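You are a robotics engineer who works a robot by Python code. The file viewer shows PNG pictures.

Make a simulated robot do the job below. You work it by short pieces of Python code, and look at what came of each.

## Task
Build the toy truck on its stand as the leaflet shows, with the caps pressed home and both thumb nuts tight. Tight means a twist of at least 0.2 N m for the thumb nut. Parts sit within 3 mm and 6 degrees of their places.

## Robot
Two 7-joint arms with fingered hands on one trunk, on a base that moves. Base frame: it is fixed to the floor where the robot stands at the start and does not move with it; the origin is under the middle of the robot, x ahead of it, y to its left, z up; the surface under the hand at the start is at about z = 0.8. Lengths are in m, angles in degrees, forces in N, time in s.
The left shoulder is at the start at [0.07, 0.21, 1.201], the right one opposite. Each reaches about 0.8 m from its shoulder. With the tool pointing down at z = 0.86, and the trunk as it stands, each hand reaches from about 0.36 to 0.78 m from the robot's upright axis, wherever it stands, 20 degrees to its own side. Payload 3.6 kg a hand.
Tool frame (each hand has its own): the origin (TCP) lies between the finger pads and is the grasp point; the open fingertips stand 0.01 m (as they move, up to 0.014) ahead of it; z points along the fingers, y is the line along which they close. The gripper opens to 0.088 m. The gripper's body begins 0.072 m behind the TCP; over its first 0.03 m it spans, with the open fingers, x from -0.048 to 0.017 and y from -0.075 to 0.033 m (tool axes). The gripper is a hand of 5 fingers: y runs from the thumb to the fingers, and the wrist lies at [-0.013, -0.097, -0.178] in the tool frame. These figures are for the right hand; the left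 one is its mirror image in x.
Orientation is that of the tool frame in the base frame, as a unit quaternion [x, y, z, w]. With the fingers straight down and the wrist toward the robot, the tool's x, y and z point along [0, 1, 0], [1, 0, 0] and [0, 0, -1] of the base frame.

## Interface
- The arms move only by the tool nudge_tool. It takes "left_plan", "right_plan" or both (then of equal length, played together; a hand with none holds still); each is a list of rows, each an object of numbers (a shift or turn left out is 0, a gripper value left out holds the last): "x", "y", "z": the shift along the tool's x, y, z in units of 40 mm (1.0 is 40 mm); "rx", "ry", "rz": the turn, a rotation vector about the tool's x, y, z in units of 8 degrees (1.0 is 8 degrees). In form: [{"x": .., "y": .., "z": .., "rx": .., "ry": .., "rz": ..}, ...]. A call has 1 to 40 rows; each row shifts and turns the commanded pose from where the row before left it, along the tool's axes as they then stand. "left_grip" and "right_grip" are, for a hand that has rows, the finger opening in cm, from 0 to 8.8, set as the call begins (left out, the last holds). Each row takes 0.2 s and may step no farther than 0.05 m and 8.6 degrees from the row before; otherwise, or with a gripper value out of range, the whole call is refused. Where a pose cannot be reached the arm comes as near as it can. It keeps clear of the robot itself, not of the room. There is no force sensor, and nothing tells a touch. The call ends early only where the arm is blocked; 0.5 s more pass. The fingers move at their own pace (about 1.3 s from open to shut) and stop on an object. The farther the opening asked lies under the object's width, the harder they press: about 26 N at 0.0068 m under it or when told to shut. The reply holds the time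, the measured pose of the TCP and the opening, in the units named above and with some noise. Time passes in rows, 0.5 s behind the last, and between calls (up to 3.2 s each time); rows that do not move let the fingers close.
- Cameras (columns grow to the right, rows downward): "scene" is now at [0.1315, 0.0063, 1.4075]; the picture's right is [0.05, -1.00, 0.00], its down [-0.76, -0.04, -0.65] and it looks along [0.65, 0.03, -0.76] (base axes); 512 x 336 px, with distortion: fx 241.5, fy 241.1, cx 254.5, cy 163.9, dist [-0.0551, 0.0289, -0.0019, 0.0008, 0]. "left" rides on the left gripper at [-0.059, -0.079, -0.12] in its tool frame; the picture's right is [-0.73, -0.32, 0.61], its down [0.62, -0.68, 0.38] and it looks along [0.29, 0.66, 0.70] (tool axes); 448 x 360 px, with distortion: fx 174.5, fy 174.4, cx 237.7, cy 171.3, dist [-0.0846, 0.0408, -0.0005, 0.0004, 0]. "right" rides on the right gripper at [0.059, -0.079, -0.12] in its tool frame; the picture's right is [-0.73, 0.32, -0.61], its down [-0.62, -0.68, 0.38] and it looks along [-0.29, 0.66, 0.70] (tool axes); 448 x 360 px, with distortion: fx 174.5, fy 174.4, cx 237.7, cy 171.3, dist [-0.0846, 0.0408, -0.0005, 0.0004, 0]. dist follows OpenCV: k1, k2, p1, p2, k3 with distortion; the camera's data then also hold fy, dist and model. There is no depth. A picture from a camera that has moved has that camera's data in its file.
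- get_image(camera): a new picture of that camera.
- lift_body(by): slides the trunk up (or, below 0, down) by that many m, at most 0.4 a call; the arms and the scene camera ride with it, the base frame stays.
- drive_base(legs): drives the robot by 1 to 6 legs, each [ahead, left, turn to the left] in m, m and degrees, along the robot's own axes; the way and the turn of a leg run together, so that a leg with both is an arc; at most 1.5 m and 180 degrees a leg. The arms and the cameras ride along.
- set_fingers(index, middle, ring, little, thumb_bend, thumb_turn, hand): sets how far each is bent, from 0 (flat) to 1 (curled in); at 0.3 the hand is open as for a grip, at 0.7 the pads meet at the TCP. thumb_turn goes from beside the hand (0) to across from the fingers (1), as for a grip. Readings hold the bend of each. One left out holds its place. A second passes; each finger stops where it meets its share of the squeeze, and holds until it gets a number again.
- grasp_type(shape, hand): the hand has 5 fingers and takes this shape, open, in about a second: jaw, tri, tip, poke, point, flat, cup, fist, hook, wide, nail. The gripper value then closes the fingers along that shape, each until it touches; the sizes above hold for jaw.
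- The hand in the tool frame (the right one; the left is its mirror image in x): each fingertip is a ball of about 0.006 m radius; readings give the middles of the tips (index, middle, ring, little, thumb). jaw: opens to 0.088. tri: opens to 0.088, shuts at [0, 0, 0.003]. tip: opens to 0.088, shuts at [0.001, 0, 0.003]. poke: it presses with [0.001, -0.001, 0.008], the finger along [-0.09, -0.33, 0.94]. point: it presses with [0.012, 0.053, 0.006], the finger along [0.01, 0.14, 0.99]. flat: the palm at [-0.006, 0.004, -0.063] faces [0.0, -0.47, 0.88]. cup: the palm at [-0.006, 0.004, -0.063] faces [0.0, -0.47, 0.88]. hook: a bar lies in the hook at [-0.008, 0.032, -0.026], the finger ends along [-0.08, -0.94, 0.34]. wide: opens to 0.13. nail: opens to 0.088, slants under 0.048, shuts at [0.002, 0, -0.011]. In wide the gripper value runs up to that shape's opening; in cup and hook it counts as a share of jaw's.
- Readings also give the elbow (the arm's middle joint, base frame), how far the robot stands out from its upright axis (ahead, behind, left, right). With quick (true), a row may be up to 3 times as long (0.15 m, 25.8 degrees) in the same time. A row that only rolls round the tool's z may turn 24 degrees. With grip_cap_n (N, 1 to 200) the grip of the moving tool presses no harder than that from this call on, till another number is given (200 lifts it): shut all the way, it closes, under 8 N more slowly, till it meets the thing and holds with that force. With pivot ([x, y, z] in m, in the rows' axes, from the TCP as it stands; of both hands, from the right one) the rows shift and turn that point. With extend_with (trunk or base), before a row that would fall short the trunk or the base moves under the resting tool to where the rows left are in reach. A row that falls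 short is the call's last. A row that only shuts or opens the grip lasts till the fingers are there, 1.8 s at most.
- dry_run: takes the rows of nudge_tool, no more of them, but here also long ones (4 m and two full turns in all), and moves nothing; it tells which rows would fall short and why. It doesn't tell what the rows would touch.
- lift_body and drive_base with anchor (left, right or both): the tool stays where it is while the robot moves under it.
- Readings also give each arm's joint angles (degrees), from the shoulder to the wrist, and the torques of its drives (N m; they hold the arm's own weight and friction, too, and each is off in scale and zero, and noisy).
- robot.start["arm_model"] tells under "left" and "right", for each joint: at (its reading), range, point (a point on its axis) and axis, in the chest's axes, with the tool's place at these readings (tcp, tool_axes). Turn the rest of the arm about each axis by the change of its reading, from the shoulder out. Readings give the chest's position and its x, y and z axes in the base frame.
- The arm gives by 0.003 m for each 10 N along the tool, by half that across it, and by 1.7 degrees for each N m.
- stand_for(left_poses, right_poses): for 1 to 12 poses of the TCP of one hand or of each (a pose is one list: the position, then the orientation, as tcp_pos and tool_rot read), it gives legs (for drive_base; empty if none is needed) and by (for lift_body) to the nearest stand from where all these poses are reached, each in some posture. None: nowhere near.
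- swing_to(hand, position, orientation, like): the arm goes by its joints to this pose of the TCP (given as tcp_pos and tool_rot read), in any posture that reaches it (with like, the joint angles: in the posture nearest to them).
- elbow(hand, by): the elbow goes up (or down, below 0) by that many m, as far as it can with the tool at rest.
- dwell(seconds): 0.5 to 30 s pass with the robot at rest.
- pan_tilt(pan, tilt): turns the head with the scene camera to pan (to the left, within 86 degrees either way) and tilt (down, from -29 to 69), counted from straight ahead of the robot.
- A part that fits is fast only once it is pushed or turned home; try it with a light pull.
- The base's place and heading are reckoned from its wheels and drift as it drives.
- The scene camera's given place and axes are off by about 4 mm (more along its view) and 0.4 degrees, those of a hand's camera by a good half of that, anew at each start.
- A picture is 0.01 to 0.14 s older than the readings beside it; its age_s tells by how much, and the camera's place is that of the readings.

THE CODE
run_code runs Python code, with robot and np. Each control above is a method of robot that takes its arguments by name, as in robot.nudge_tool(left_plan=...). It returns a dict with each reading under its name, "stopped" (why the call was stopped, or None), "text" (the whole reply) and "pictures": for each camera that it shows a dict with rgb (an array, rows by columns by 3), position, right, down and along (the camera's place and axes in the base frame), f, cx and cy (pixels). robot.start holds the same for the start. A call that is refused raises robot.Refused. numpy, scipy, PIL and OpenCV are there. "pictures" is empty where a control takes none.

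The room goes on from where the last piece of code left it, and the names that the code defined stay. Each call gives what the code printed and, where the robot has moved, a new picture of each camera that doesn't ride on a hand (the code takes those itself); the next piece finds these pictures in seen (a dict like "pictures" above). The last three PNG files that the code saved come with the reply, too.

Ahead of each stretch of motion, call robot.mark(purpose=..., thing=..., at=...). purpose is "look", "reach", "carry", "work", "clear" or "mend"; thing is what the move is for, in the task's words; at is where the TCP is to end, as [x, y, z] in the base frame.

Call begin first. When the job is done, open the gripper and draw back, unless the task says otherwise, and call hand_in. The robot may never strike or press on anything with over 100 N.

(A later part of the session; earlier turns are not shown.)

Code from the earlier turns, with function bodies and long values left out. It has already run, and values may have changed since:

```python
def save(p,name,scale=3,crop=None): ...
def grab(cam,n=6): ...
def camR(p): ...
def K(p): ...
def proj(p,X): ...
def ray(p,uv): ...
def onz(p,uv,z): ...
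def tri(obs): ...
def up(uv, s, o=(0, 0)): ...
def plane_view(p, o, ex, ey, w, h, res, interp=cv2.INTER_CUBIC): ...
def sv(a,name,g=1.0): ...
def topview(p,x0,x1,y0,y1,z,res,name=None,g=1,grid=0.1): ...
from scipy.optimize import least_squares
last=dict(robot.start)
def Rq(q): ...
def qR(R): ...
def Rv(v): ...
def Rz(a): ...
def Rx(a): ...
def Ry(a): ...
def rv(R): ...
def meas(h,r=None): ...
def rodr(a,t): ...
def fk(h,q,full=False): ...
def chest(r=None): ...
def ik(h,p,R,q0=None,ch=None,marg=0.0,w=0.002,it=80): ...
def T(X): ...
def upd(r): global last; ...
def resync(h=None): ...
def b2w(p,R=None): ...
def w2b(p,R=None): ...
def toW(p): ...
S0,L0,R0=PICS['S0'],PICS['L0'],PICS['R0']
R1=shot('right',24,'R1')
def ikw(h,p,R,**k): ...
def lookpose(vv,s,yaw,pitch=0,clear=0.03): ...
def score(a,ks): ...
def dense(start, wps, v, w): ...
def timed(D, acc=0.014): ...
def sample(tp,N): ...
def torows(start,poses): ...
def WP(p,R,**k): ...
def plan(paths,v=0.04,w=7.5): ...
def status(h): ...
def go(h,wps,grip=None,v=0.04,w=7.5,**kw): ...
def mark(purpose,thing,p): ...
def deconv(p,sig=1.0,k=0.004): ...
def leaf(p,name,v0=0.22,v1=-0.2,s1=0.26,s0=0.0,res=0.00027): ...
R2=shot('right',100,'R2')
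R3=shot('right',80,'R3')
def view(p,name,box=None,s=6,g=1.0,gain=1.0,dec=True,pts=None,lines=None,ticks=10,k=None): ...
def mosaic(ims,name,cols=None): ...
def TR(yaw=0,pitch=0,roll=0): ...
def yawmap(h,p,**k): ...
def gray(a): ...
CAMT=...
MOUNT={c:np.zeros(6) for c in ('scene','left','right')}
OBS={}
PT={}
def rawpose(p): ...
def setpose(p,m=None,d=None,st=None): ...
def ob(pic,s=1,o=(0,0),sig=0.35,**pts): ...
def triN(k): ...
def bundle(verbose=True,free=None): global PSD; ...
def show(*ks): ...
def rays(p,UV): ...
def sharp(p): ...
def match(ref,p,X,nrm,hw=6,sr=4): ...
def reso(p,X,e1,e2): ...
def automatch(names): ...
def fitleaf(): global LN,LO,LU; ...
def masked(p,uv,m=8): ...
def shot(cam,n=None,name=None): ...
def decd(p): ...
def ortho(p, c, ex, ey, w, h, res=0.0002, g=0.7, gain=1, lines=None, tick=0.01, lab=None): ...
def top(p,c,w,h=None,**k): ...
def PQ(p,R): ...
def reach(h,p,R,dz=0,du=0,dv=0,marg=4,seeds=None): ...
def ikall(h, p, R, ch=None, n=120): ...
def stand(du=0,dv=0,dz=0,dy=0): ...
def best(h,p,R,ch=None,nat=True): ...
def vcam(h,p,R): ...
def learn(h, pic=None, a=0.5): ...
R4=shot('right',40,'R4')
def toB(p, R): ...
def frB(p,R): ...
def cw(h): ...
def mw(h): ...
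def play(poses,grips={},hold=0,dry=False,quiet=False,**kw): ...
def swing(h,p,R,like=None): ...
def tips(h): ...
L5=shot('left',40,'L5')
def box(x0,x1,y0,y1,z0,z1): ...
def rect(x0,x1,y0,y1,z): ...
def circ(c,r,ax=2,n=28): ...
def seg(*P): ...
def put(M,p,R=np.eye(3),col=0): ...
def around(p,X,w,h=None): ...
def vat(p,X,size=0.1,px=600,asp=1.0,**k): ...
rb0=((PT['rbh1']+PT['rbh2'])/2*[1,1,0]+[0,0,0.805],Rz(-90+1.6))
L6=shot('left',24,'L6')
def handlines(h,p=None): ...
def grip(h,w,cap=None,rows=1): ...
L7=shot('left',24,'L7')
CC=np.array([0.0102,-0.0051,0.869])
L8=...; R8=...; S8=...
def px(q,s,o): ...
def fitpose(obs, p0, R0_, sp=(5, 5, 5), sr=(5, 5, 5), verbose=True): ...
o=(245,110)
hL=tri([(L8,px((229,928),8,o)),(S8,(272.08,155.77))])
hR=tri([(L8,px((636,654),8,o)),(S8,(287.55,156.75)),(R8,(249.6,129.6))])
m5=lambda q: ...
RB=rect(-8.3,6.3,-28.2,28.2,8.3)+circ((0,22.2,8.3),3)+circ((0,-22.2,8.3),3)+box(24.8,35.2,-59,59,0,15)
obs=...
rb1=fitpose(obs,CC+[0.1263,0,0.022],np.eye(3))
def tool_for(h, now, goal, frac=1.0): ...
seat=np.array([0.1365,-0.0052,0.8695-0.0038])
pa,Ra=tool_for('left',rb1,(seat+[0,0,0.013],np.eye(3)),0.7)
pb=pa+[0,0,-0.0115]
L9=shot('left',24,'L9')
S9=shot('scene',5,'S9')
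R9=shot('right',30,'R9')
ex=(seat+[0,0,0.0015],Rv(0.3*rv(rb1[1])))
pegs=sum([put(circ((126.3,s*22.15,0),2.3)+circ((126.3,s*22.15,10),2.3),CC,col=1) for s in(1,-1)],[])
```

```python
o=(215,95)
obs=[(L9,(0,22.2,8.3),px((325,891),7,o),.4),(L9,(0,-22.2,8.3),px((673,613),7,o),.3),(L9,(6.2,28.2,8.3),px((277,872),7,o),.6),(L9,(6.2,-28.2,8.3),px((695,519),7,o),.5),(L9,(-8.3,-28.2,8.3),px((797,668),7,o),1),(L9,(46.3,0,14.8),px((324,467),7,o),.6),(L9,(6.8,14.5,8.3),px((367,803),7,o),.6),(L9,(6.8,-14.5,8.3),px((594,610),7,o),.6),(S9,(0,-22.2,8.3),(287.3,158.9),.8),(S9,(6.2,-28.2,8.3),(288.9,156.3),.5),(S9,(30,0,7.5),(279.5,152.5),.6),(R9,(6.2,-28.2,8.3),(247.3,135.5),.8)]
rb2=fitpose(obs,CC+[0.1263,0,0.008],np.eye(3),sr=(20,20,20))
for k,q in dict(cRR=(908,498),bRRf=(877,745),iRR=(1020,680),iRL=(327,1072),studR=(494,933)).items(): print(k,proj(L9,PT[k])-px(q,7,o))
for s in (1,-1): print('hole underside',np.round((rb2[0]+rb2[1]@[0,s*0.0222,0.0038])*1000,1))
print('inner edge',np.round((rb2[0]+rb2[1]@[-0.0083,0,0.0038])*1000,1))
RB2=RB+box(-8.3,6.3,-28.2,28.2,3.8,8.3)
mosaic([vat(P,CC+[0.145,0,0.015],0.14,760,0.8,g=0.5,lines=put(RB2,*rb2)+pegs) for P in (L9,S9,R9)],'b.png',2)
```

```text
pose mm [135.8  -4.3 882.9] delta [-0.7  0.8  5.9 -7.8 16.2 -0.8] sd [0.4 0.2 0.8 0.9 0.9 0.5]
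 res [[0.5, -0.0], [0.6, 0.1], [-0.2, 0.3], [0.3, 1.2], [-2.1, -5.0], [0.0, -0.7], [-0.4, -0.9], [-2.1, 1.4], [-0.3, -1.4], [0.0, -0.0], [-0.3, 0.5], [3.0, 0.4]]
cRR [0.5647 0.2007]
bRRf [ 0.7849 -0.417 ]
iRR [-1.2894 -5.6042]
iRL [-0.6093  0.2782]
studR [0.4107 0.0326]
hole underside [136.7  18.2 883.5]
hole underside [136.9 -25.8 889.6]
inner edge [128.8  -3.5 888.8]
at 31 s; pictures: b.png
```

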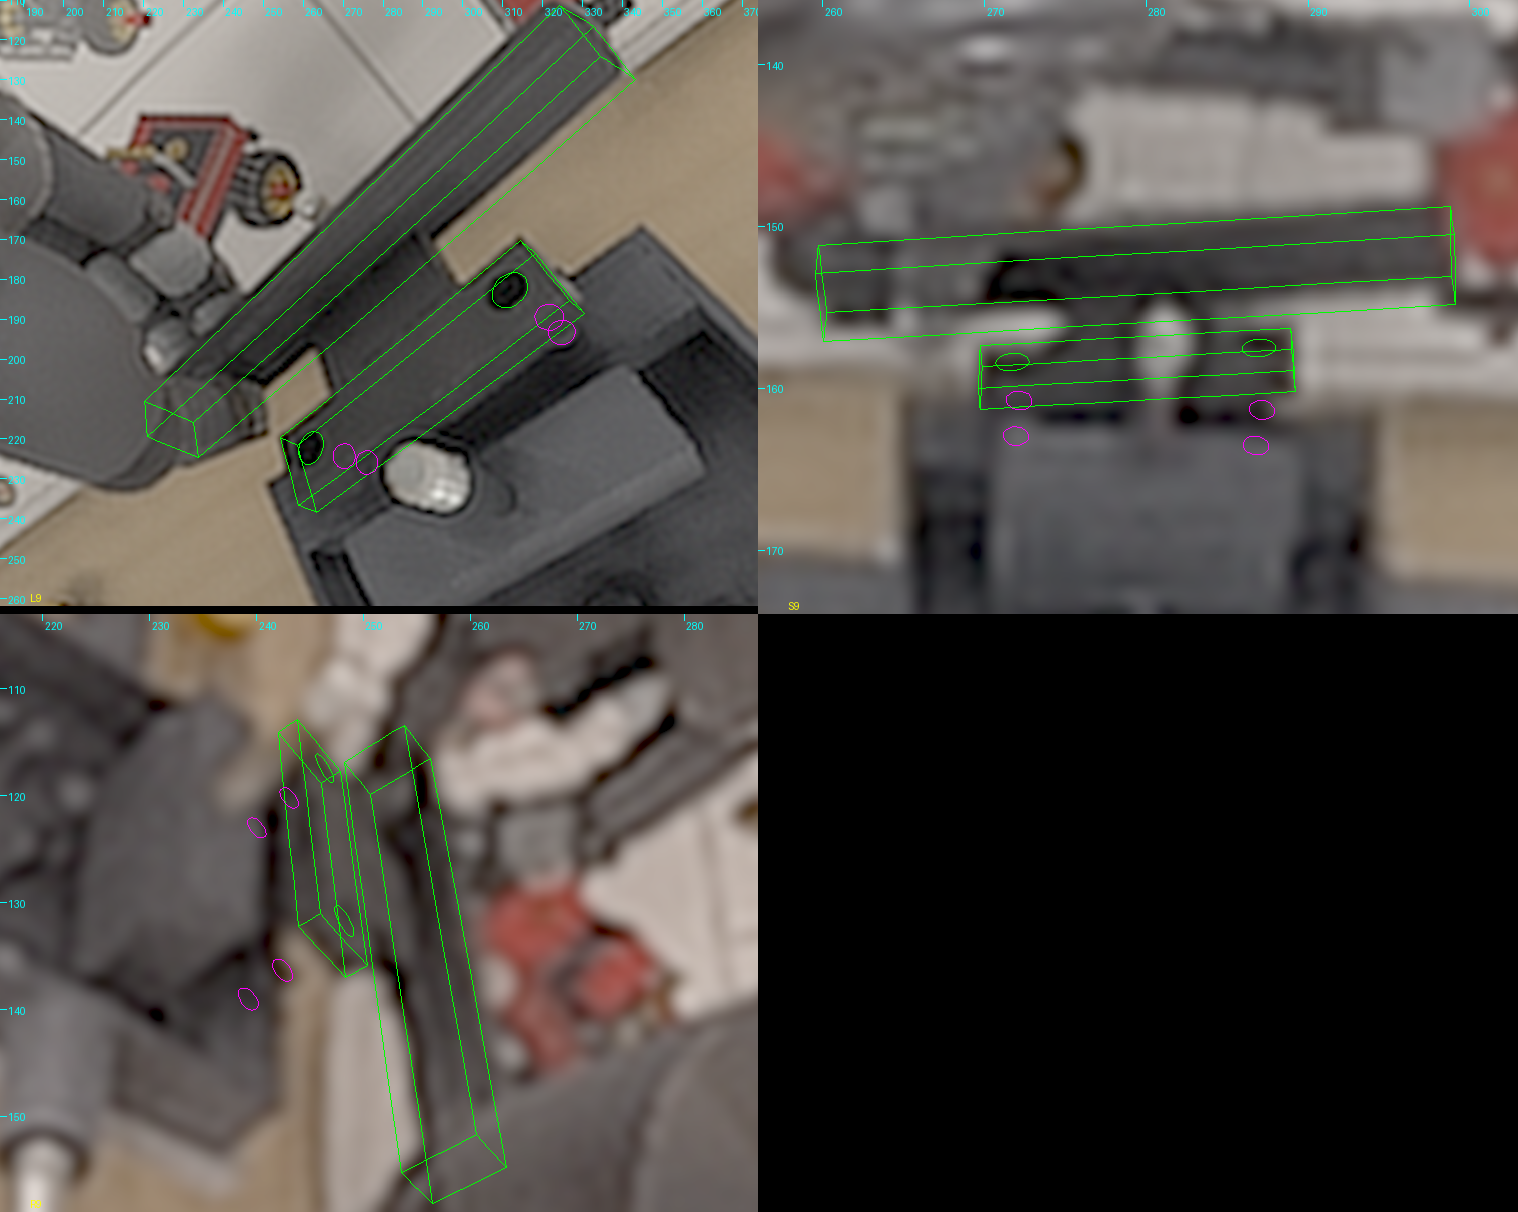

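```python
def tcp_of(P):
    h=P['cam']; m=MOUNT[h]; M=camR(P)@Rv(m[3:]).T; c=P['position']-M@m[:3]/1000; R=M@CAMT[h][1].T; return c-R@CAMT[h][0],R
def fkw(h,r=None):
    r=r or last; c,Rc=chest(r); f,Rf=fk(h,r[h+'_joint angles']); return frB(*b2w(Rc@f+c,Rc@Rf))
for P in (L5,L6,L7,L8,L9):
    p,R=tcp_of(P); c,C_=P['cmd']['left']; f,F=fkw('left',P['read']); print(P['name'],'vis-cmd',np.round((p-c)*1000,1),np.round(rv(R@C_.T),2),'fk-cmd',np.round((f-c)*1000,1),np.round(rv(F@C_.T),2),P['read']['left_joint torques'])
h8=tcp_of(L8); inh=(h8[1].T@(rb1[0]-h8[0]),h8[1].T@rb1[1]); h9=tcp_of(L9)
for s in (1,-1): print('hole bottom if it had not tilted',np.round((h9[0]+h9[1]@(inh[0]+inh[1]@[0,s*0.0222,0]))*1000,1))
mosaic([top(P,(0.1365,-0.005,0.8792),0.07,0.024,res=0.0001,g=0.45,gain=1.3,tick=0.005) for P in (R2,R3,R1,R0)],'a.png',2)
mosaic([view(R4,None,(70,22,105,58),20,g=0.6,gain=1.2),view(L7,None,(305,170,345,210),18,g=0.5,gain=1.3)],'b.png')
```

```text
L5 vis-cmd [ 0.4  1.2 -0.1] [-0.18 -0.04 -0.18] fk-cmd [-2.2 -0.6  2.4] [-0.05 -0.14 -0.25] [9.12, 1.94, 5.05, -0.63, 0.38, -0.14, -0.03]
L6 vis-cmd [-0.4 -0.6 -0.3] [-0.27  0.03  0.3 ] fk-cmd [-2.9 -1.5  2. ] [-0.07 -0.05  0.27] [9.63, 2.73, 4.46, -1.52, 0.44, -0.3, -0.08]
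L7 vis-cmd [-0.4 -0.8 -0.4] [-0.22  0.03  0.27] fk-cmd [-3.  -1.2  1.9] [ 0.01 -0.1   0.13] [9.94, 3.05, 4.33, -1.18, 0.38, -0.24, -0.03]
L8 vis-cmd [0.7 1.1 1.1] [0.06 0.05 0.09] fk-cmd [-1.6 -0.9  1.2] [ 0.17 -0.1  -0.08] [16.42, 0.43, 5.16, -0.78, -0.47, 0.02, -0.03]
L9 vis-cmd [-0.2  0.3  2.3] [-0.09  0.29  0.  ] fk-cmd [-2.3 -0.6  3.4] [0.07 0.21 0.03] [13.11, -0.23, 3.34, -1.25, -0.15, -0.12, -0.19]
hole bottom if it had not tilted [135.2  16.3 868.6]
hole bottom if it had not tilted [135.  -28.1 868.6]
at 31 s; pictures: a.png, b.png
```

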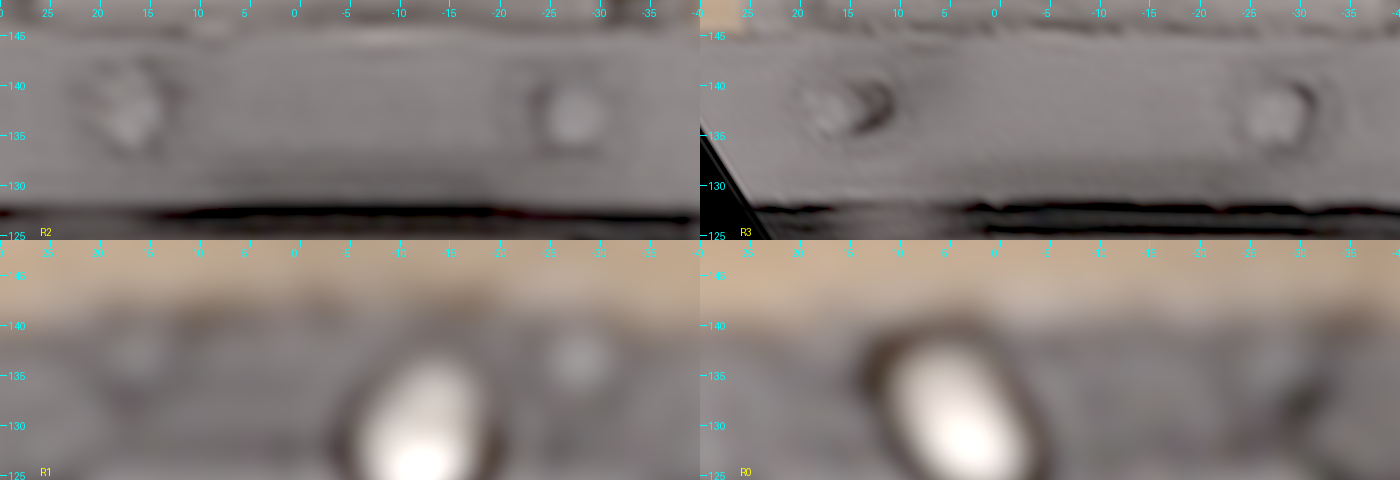

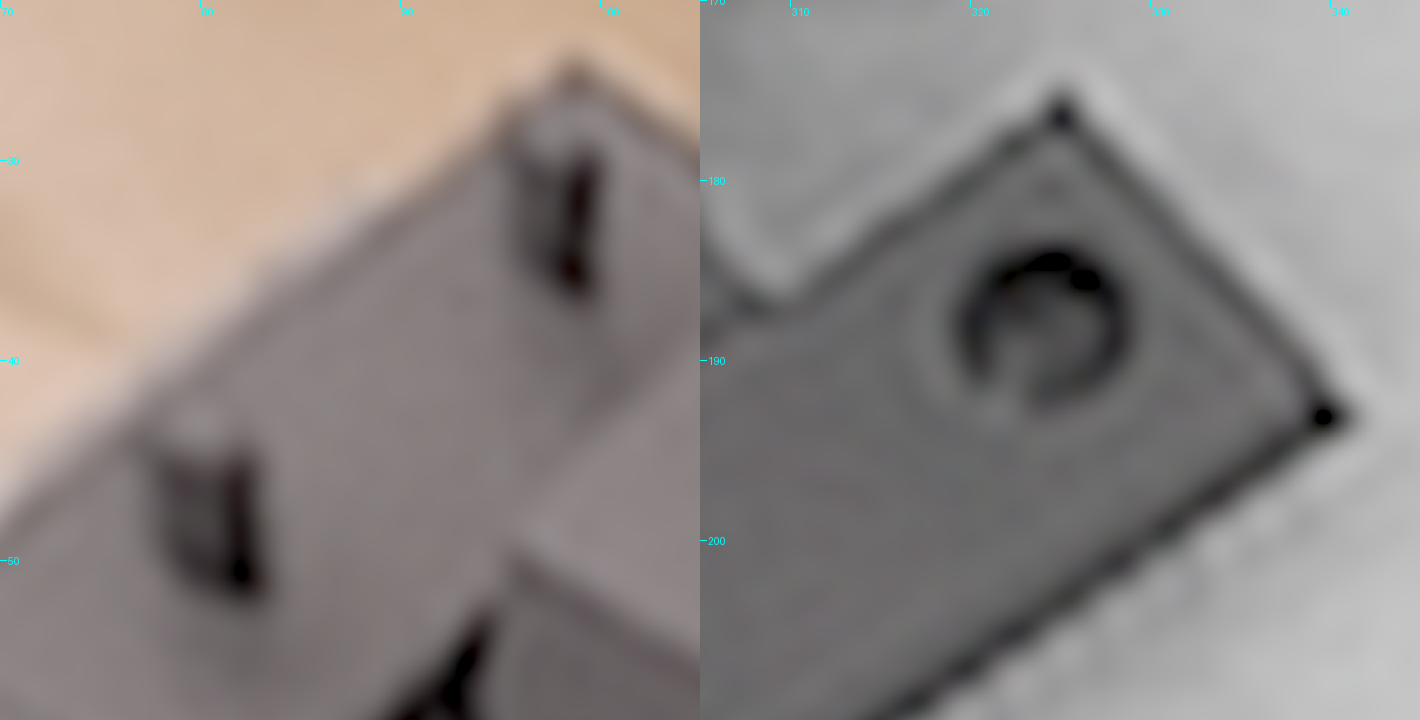

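```python
RB=box(-8.0,6.3,-28.2,28.2,0,8.3)+circ((0,22.2,8.3),3)+circ((0,-22.2,8.3),3)+box(24.8,35.2,-59,59,0,15)
p0,R0_=cw('left')
pa,Ra=tool_for('left',rb2,(np.array([0.1365,-0.0052,0.8875]),np.eye(3)),0.75)
print(pa-p0,rv(Ra@R0_.T),best('left',pa,Ra))
mark('mend','rear bumper',pa)
go('left',[WP(p0+[0,0,0.005],R0_,v=0.004,r=0.002),WP(pa,Ra,v=0.005,w=3)]); tips('left')
L10=shot('left',30,'L10'); S10=shot('scene',8,'S10'); R10=shot('right',40,'R10')
automatch(['L10','S10','R10']); bundle(False)
view(L10,'a.png',(215,95,365,260),7,g=0.5)
mosaic([view(S10,None,(255,140,305,172),15,g=0.5,lines=pegs),view(R10,None,(228,105,272,160),14,g=0.5,lines=pegs)],'b.png')
```

```text
[ 0.0004 -0.0006  0.0148] [  5.8715 -12.1522   0.5801] (23, [91, 3, -122, 72, 46, -58, 96], [-0.09, 0.25, 1.19])
left tcp [0.1675 0.0309 0.8928] err mm [ 0.6 -0.4  0.3] deg [-0.   0.3 -0.2] w 0.0049 q [87.0, 4.8, -115.3, 72.3, 41.8, -61.6, 92.0]
tri 0.0049 bend [0.67, 0.68, 1.0, 1.0, 0.7, 1.0] tips [[-4.9, 8.6, 2.6], [9.3, 9.5, 3.0], [21.8, -3.7, -54.8], [31.1, -5.2, -58.9], [2.7, -9.9, 3.5]]
at 33 s; pictures: scene, a.png, b.png
```

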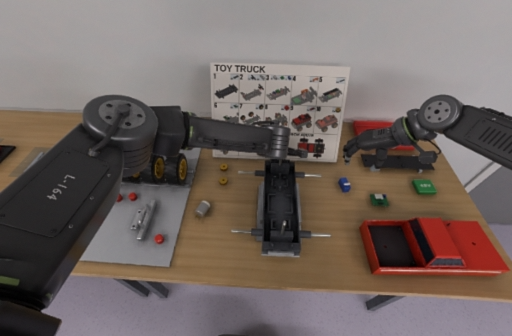

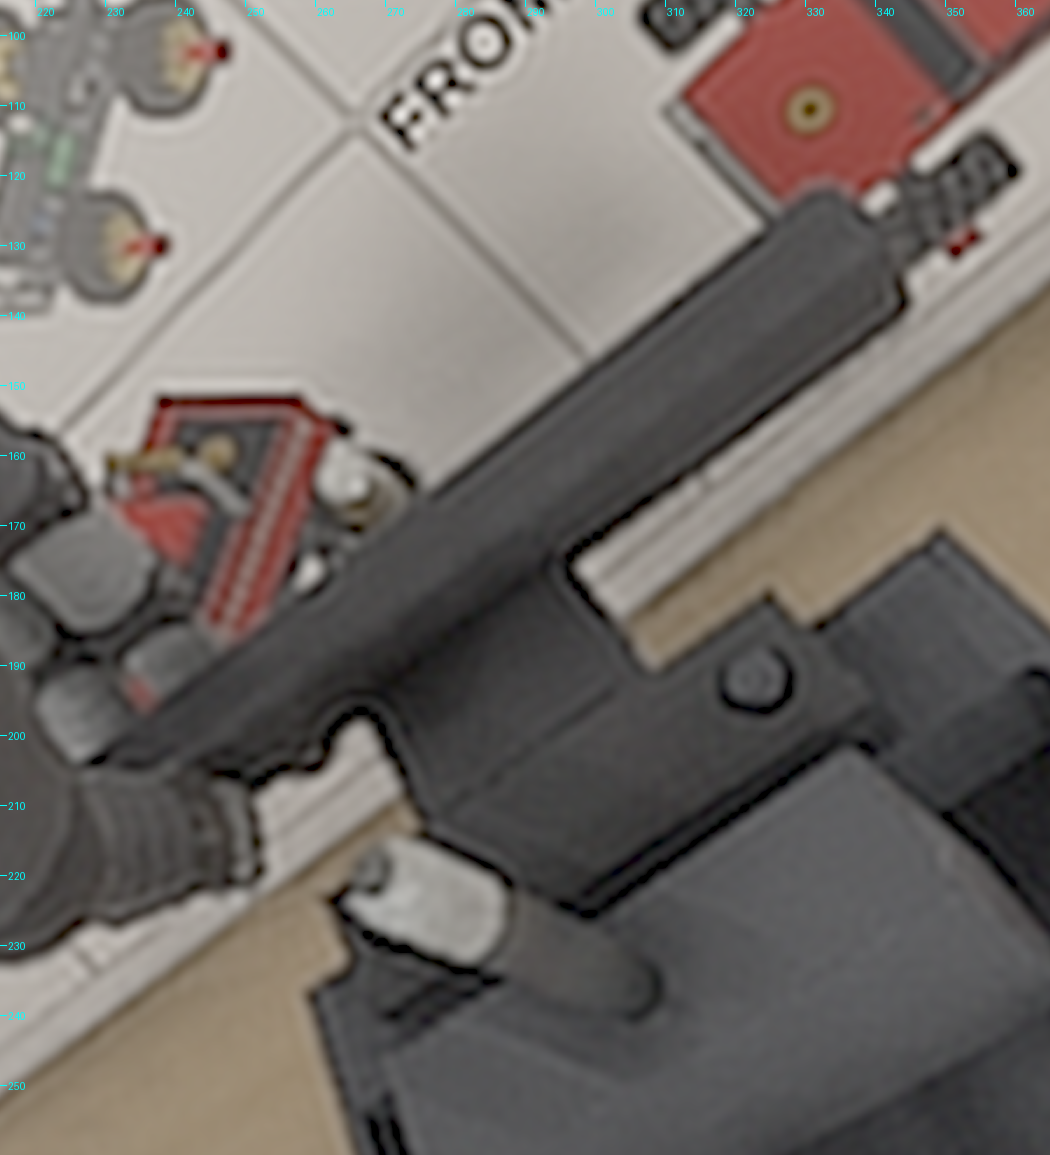

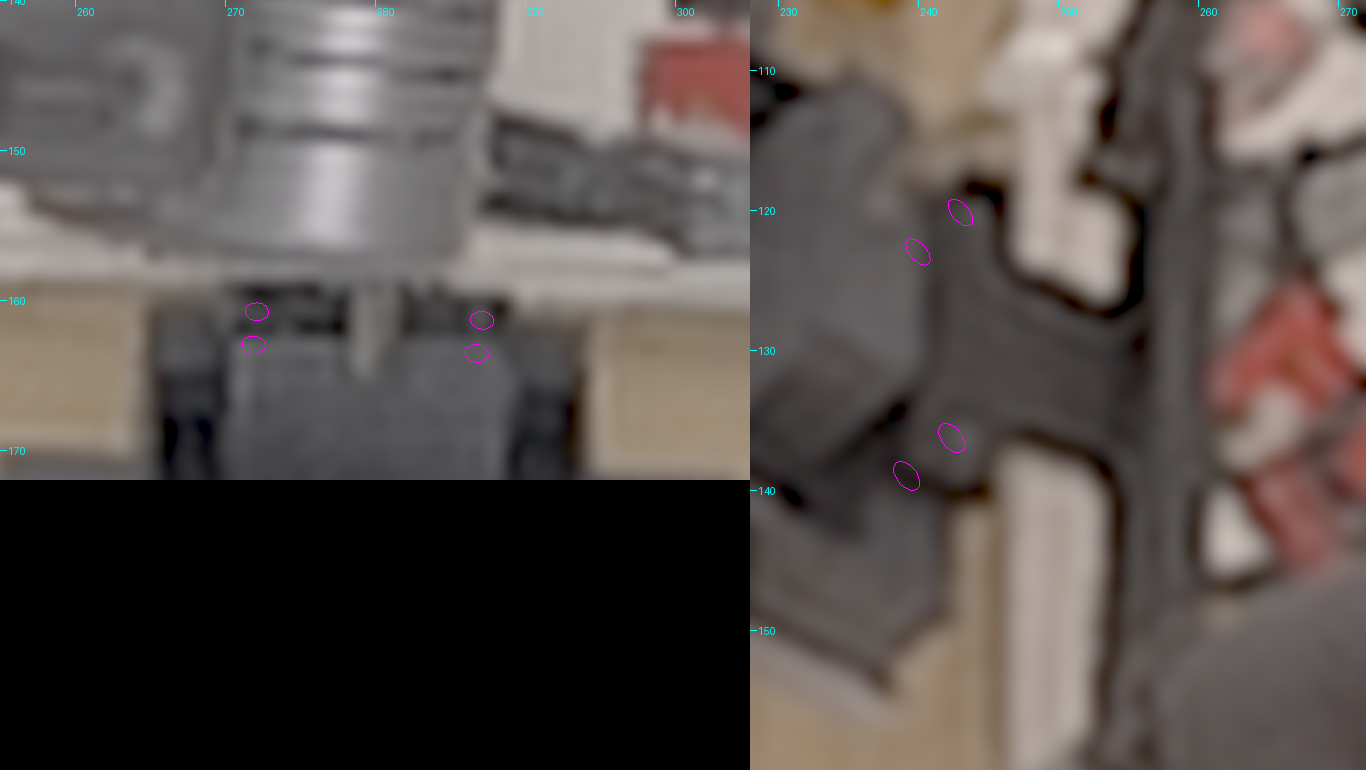

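```python
o=(215,95)
h10=tcp_of(L10); pred=(h10[0]+h10[1]@inh[0],h10[1]@inh[1]); print(pred[0],rv(pred[1]))
obs=[(L10,(0,-22.2,8.3),px((757,678),7,o),.3),(L10,(6.2,28.2,8.3),px((328,897),7,o),.6),(L10,(6.2,-28.2,8.3),px((770,593),7,o),.5),(L10,(46.3,0,14.8),px((350,485),7,o),.8),(L10,(6.8,-14.5,8.3),px((653,672),7,o),.8),(R10,(6.2,-28.2,8.3),px((245,485),14,(228,105)),.8),(R10,(6.2,28.2,8.3),px((255,185),14,(228,105)),.8)]
rb3=fitpose(obs,pred[0],pred[1],sp=(1,1,1),sr=(3,3,2)); print(rv(rb3[1]))
for s in (1,-1): print('hole underside',np.round((rb3[0]+rb3[1]@[0,s*0.0222,0.0])*1000,1))
mosaic([vat(P,CC+[0.145,0,0.015],0.13,760,0.9,g=0.5,lines=put(RB,*rb3)+pegs) for P in (L10,R10)],'b.png',2)
print(last['left_joint torques'])
```

```text
[ 0.1399 -0.0053  0.8716] [  5.7751 -12.9505   0.1781]
pose mm [139.4  -4.3 872.1] delta [-0.5  1.1  0.5 -0.5  2.8  0.4] sd [0.5 0.3 0.6 1.3 1.5 0.9]
 res [[-0.0, -0.0], [0.6, 0.3], [-0.0, 0.2], [-0.2, -0.9], [-0.3, -0.1], [0.0, 0.9], [1.1, 0.3]]
[  5.3043 -10.0994   0.5049]
hole underside [139.   17.8 874.1]
hole underside [139.8 -26.4 870.1]
[15.56, 0.1, 4.79, -1.71, -0.67, -0.28, -0.02]
at 33 s; pictures: b.png
```

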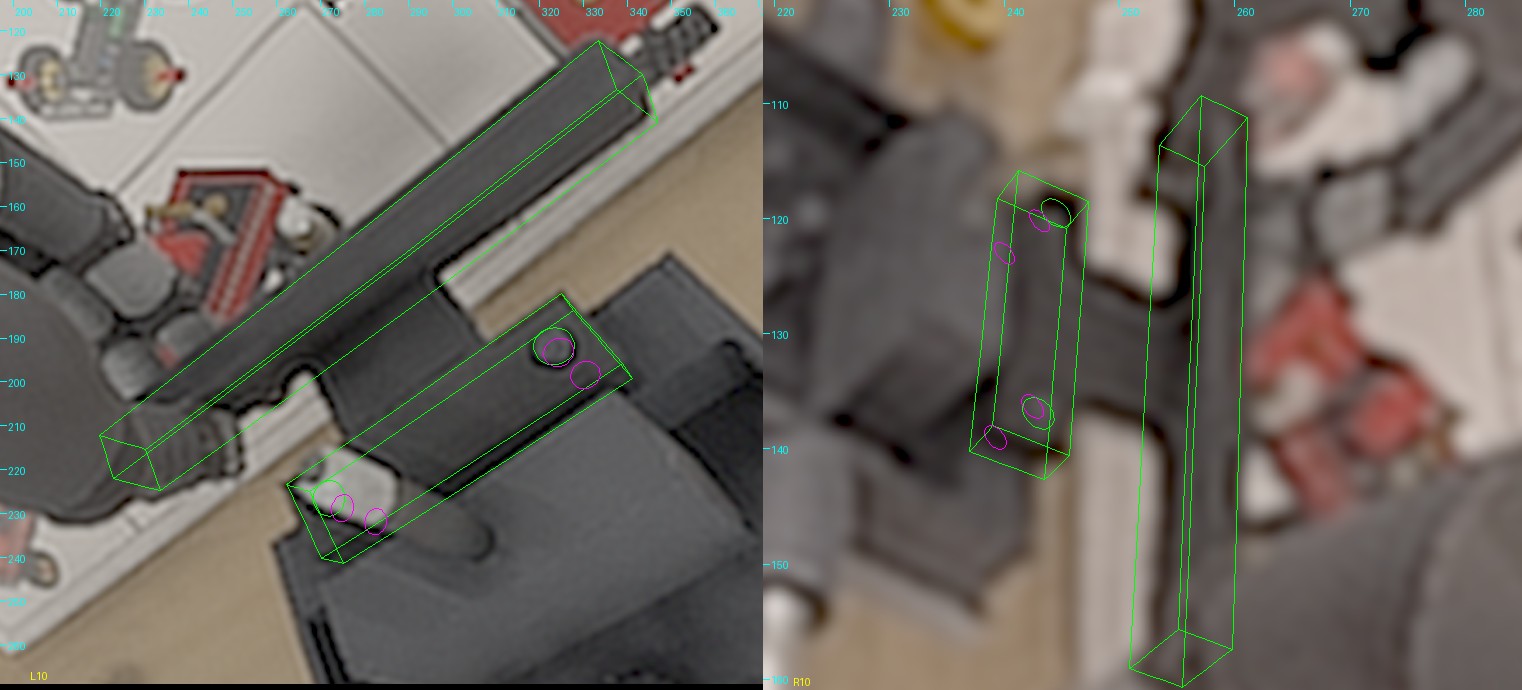

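```python
pa,Ra=tool_for('left',pred,(np.array([0.1367,-0.0052,0.8692]),np.eye(3)),1.0)
p0,R0_=cw('left'); print(pa-p0,rv(Ra@R0_.T),tcp_of(L10)[0]-p0)
mark('carry','rear bumper',pa)
go('left',[WP(pa,Ra,v=0.003,w=2.5)]); tips('left')
L11=shot('left',24,'L11'); S11=shot('scene',6,'S11'); R11=shot('right',30,'R11')
automatch(['L11','S11','R11']); bundle(False)
ex=(np.array([0.1366,-0.0052,0.8692]),np.eye(3))
mosaic([vat(P,CC+[0.14,0,0.01],0.11,510,1,g=0.5) for P in (L11,S11,R11)]+[vat(P,CC+[0.14,0,0.01],0.11,510,1,g=0.5,lines=put(RB,*ex)) for P in (L11,S11,R11)],'b.png',3)
```

```text
[ 0.0005  0.0016 -0.0127] [-5.7751 12.9505 -0.1781] [ 0.0003 -0.0001  0.0005]
left tcp [0.1668 0.0338 0.8786] err mm [-0.6  0.9 -1.2] deg [-0.2 -0.1  0. ] w 0.0053 q [84.7, 5.4, -110.6, 63.2, 58.8, -55.1, 76.6]
tri 0.0053 bend [0.67, 0.67, 1.0, 1.0, 0.69, 1.0] tips [[-4.9, 8.6, 2.6], [8.2, 10.5, 3.6], [21.8, -3.7, -54.8], [31.1, -5.2, -58.9], [2.2, -8.6, 3.4]]
at 35 s; pictures: scene, b.png
```

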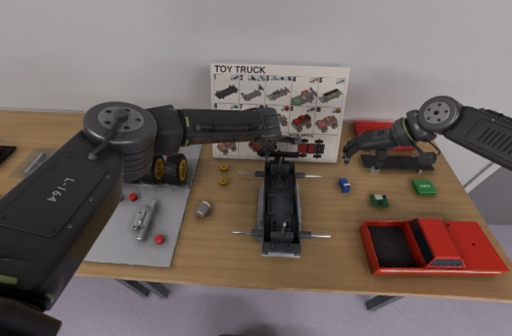

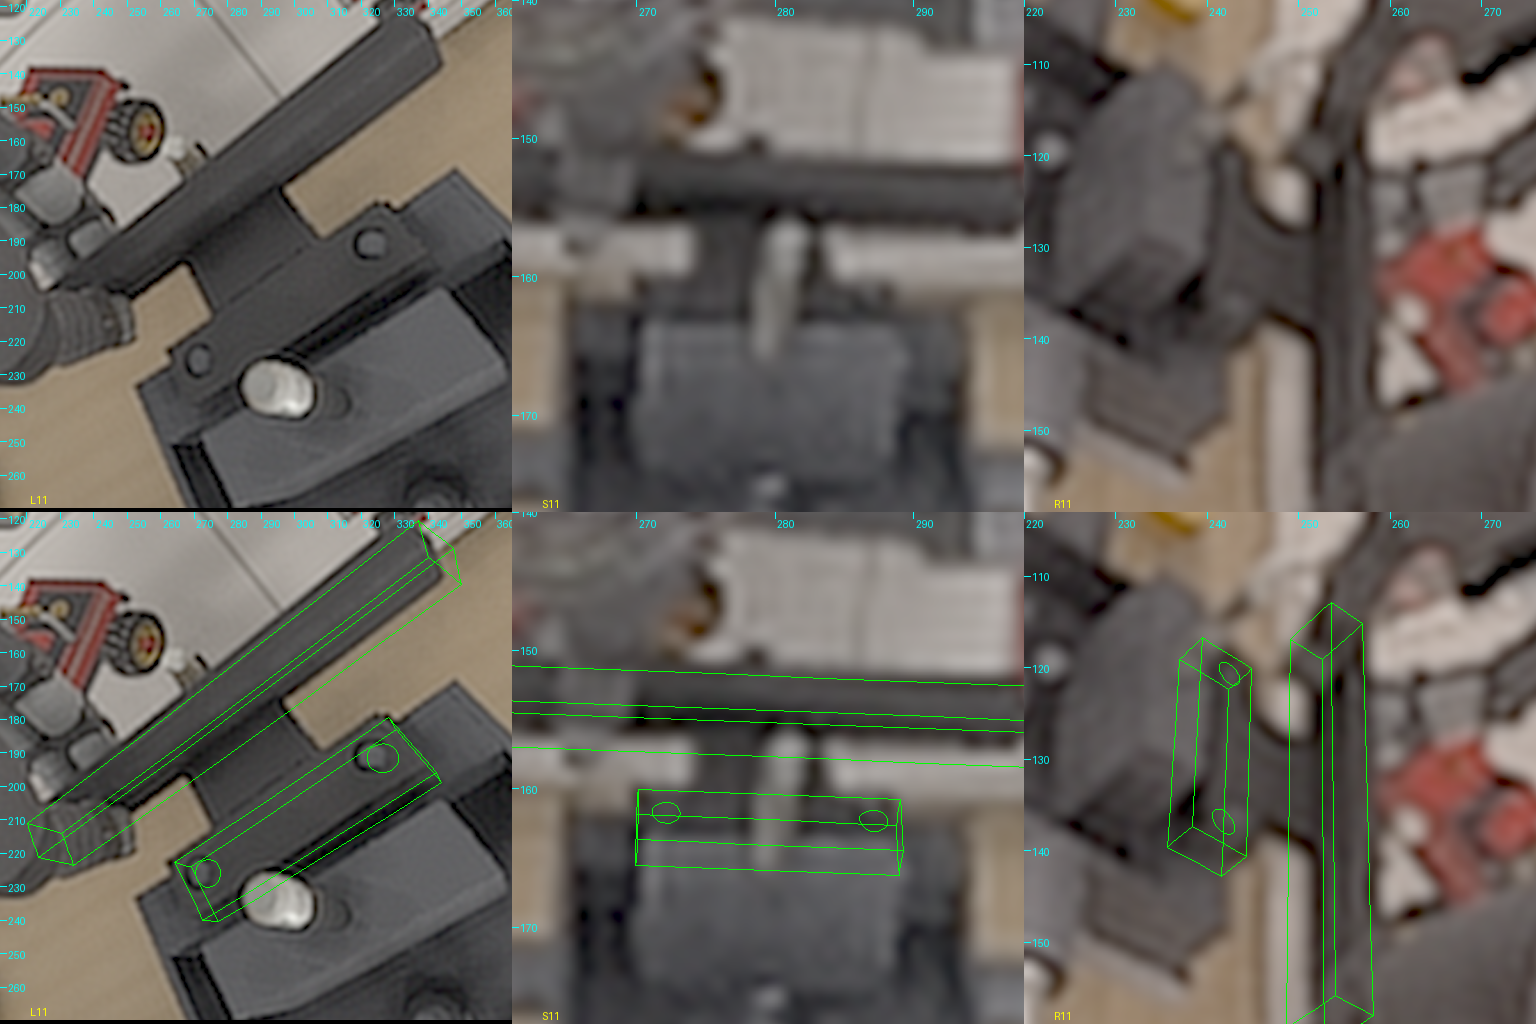

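```python
view(L11,'a.png',(250,165,370,255),12,g=0.45,gain=1.2,k=0.002)
view(R11,'b.png',(225,108,265,160),20,g=0.45,gain=1.2,lines=put(rect(117,134.3,-45,45,0),CC,col=2))
for z in (0.8745,0.8775,0.8795,0.882): print(z,proj(L11,[0.1366,0.017,z]),proj(L11,[0.1366,-0.0273,z]))
print(last['left_joint torques'])
```

```text
0.8745 [275.8681 226.4486] [327.1278 192.768 ]
0.8775 [274.166  226.0015] [326.2494 191.6268]
0.8795 [272.9975 225.6943] [325.6444 190.841 ]
0.882 [271.4973 225.2993] [324.865 189.829]
[15.05, 0.06, 4.87, -0.58, -0.21, 0.1, -0.07]
at 35 s; pictures: a.png, b.png
```

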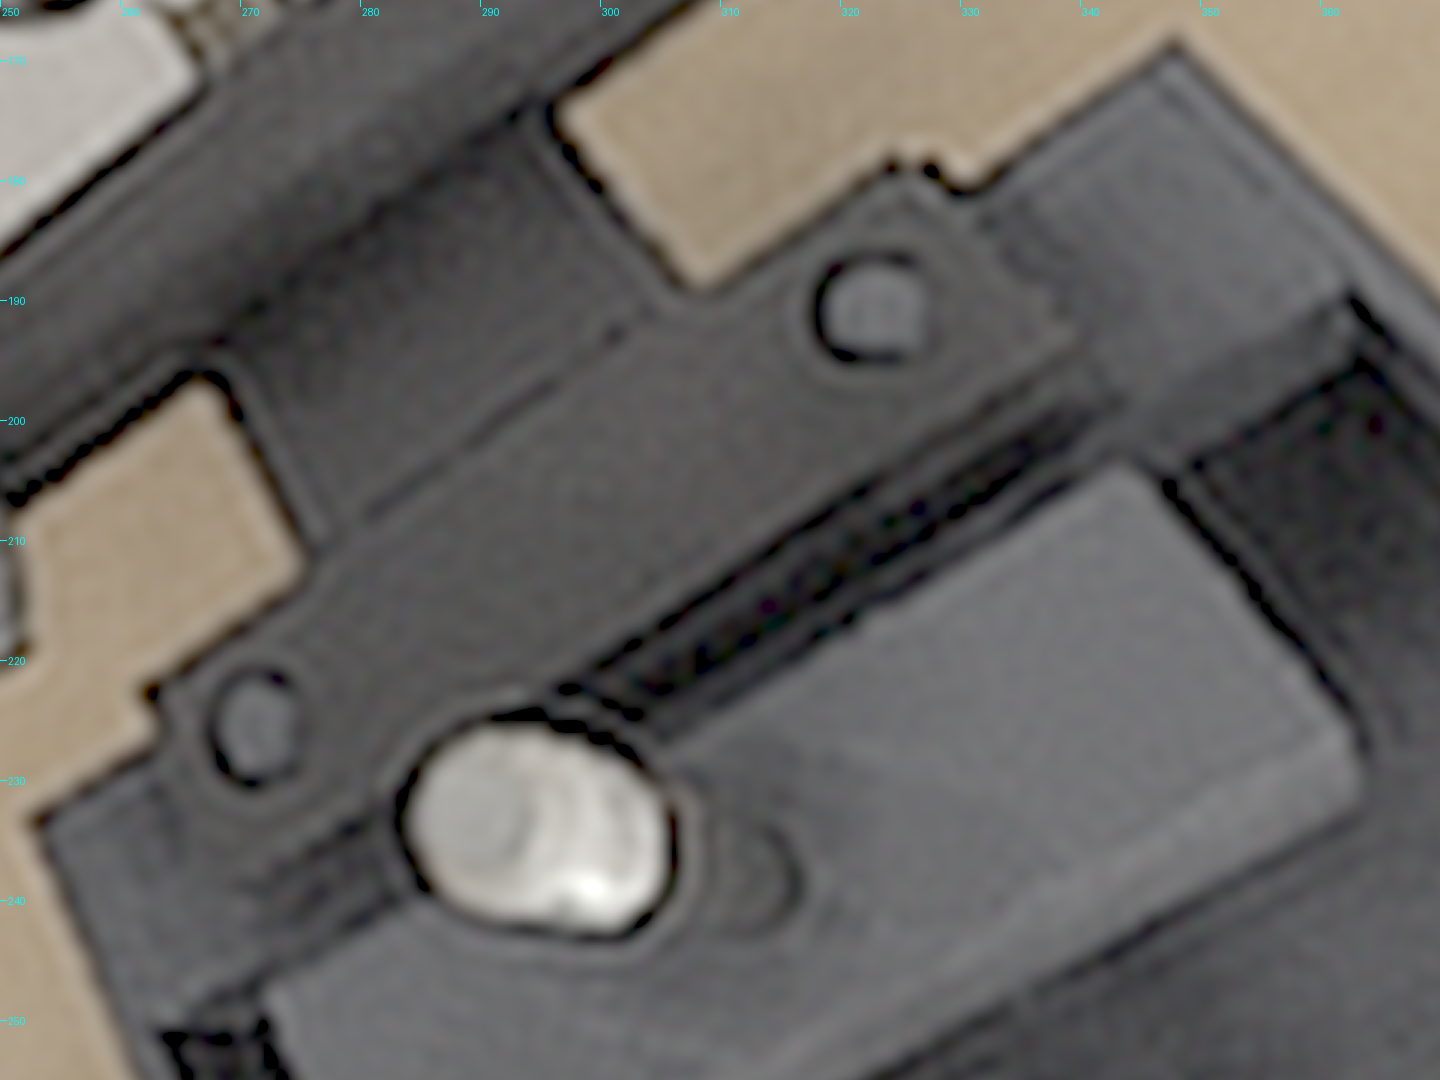

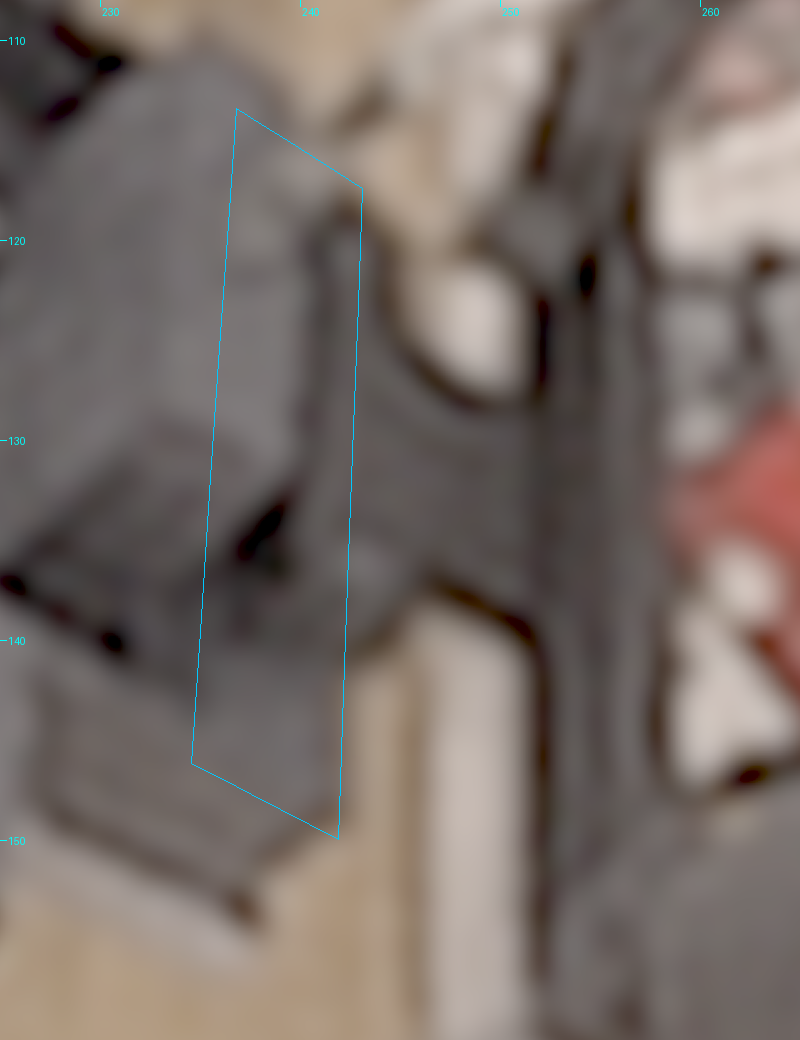

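```python
for k,q in dict(cRR=(1175,38),bRRf=(1120,460),iRL=(160,1030),iRR=(1350,292)).items(): print(k,np.round(px(q,12,(250,165))-proj(L11,PT[k]),1))
p0,R0_=cw('left')
pa=p0+[0,-0.0008,-0.003]; Ra=Rv([4,-8,0])@R0_
mark('work','rear bumper',pa)
go('left',[WP(pa,Ra,v=0.002,w=2.5)],grip=0,grip_cap_n=26); tips('left')
L12=shot('left',24,'L12'); R12=shot('right',30,'R12')
automatch(['L12','R12']); bundle(False)
print(last['left_joint torques'])
mosaic([top(P,(0.14,-0.005,0.879),0.1,0.06,res=0.00013,g=0.45,gain=1.2,lines=pegs) for P in (L11,L12)]+[view(P,None,(222,108,272,150),15,g=0.45,gain=1.2) for P in (R11,R12)],'b.png',2)
```

```text
cRR [-1.7  0.6]
bRRf [-2.6 -0.1]
iRL [-0.1  0.8]
iRR [-1.7  1. ]
left tcp [0.1669 0.0314 0.8796] err mm [-0.6 -0.8  2.8] deg [ 0.1 -0.3 -0. ] w 0.0042 q [85.2, 4.4, -114.2, 67.7, 46.9, -58.2, 87.0]
tri 0.0042 bend [0.67, 0.67, 1.0, 1.0, 0.69, 1.0] tips [[-3.8, 9.3, 2.3], [5.7, 10.0, 3.2], [21.8, -3.7, -54.8], [31.1, -5.2, -58.9], [2.2, -8.6, 3.4]]
[11.79, -0.91, 3.0, -0.71, 0.06, 0.04, -0.08]
at 36 s; pictures: scene, b.png
```

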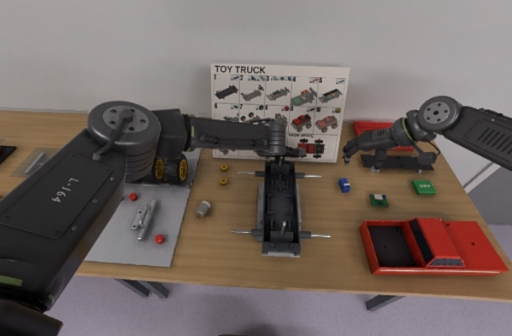

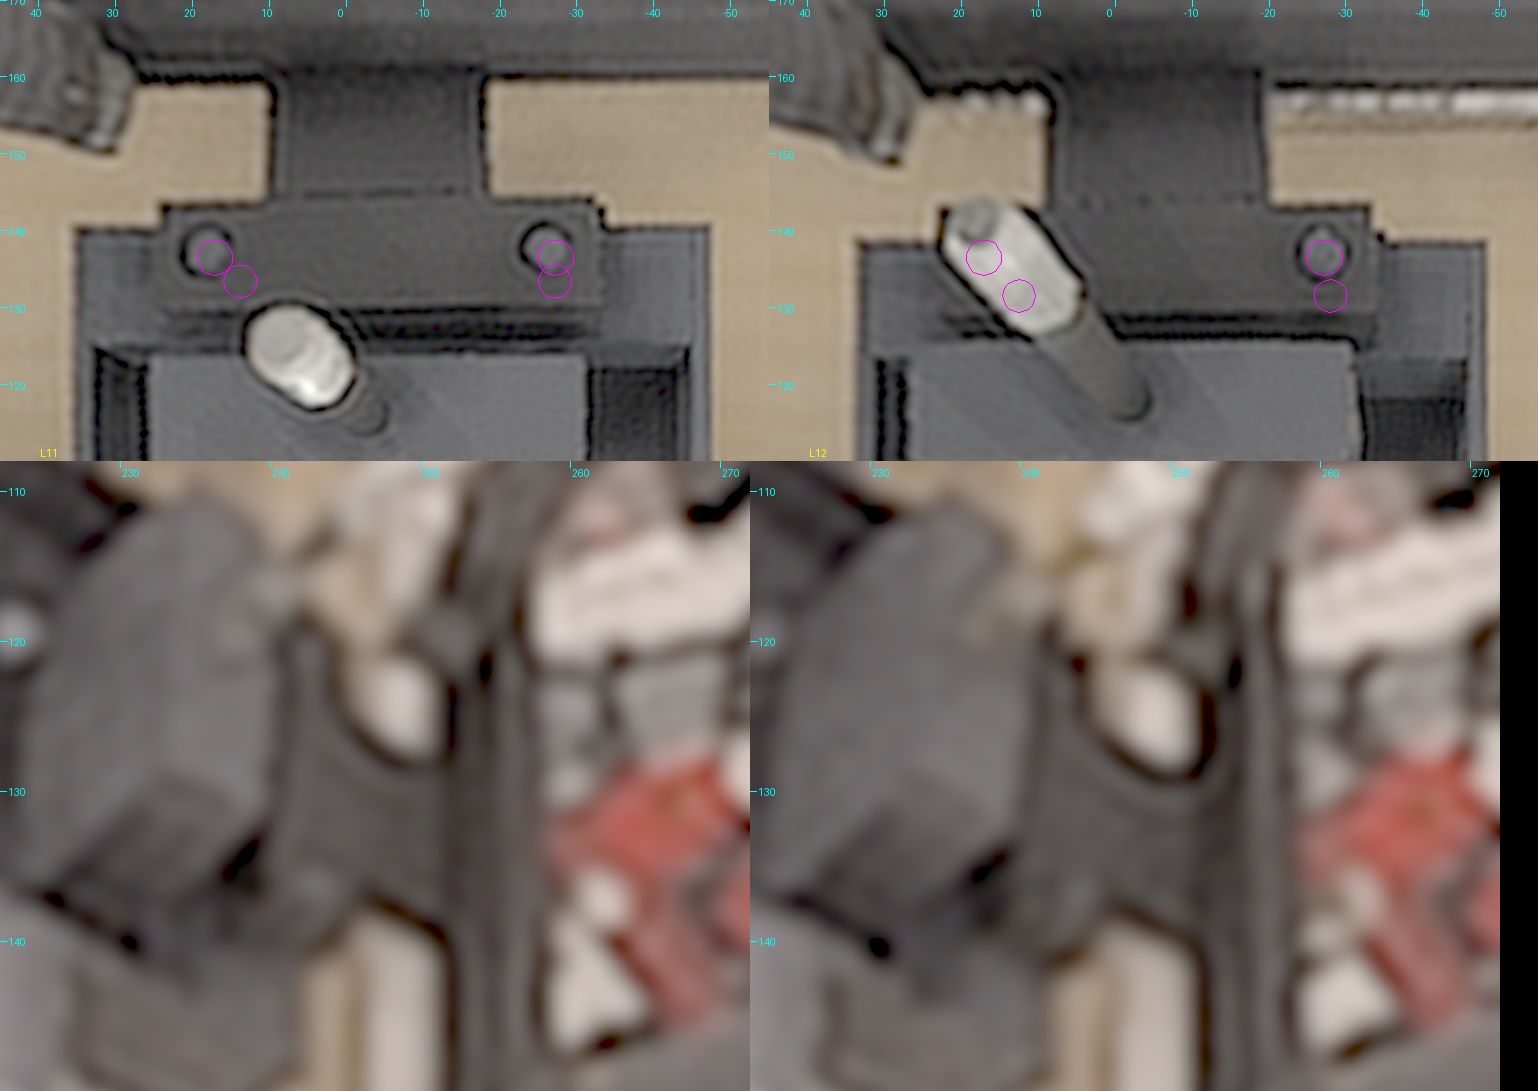

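```python
mark('clear','rear bumper',p0+[0,0,0.06])
go('left',[WP(p0+[0,-0.0008,0.001],R0_,v=0.003,w=4)],grip=1.9,hold=1,quiet=True)
fb0=((PT['fbh1']+PT['fbh2'])/2*[1,1,0]+[0,0,0.805],Rz(-90.65))
g=fb0[0]+fb0[1]@np.array([0.030,0.045,0.0125]); print(g)
mark('reach','front bumper',g+[0,0,0.055])
go('left',[WP(p0+[0,0,0.05],R0_,v=0.015,r=0.025),WP((0.06,0.17,0.95),TR(-40),r=0.07),WP(g+[-0.01,-0.03,0.115],TR(-85),r=0.05),WP(g+[0,0,0.055],TR(-90.65),v=0.02)],grip=2.8,grip_cap_n=15)
L13=shot('left',30,'L13'); S13=shot('scene',8,'S13'); R13=shot('right',40,'R13')
automatch(['L13','S13','R13']); bundle(False)
FB=box(-8.0,6.3,-28.2,28.2,0,8.3)+circ((0,22.2,8.3),3)+circ((0,-22.2,8.3),3)+box(24.8,35.2,-59,59,0,15)
vat(L13,fb0[0]+[0,-0.02,0.015],0.16,1000,1,g=0.9).save('a.png')
mosaic([vat(P,CC+[0.145,0,0.01],0.14,510,1,g=0.5,lines=put(RB,*ex)) for P in (S13,R13,L13)]+[vat(P,fb0[0]+[0,-0.02,0.015],0.15,510,1,g=0.9,lines=put(FB,*fb0)) for P in (S13,R13,L13)],'b.png',3)
```

```text
[0.0051 0.3581 0.8175]
left tcp [0.0034 0.3581 0.8733] err mm [-1.7 -0.1  0.8] deg [ 0.1  0.2 -0.2] w 0.0255 q [81.0, 64.1, -106.4, 84.7, 129.6, -57.9, -89.3]
at 43 s; pictures: scene, a.png, b.png
```

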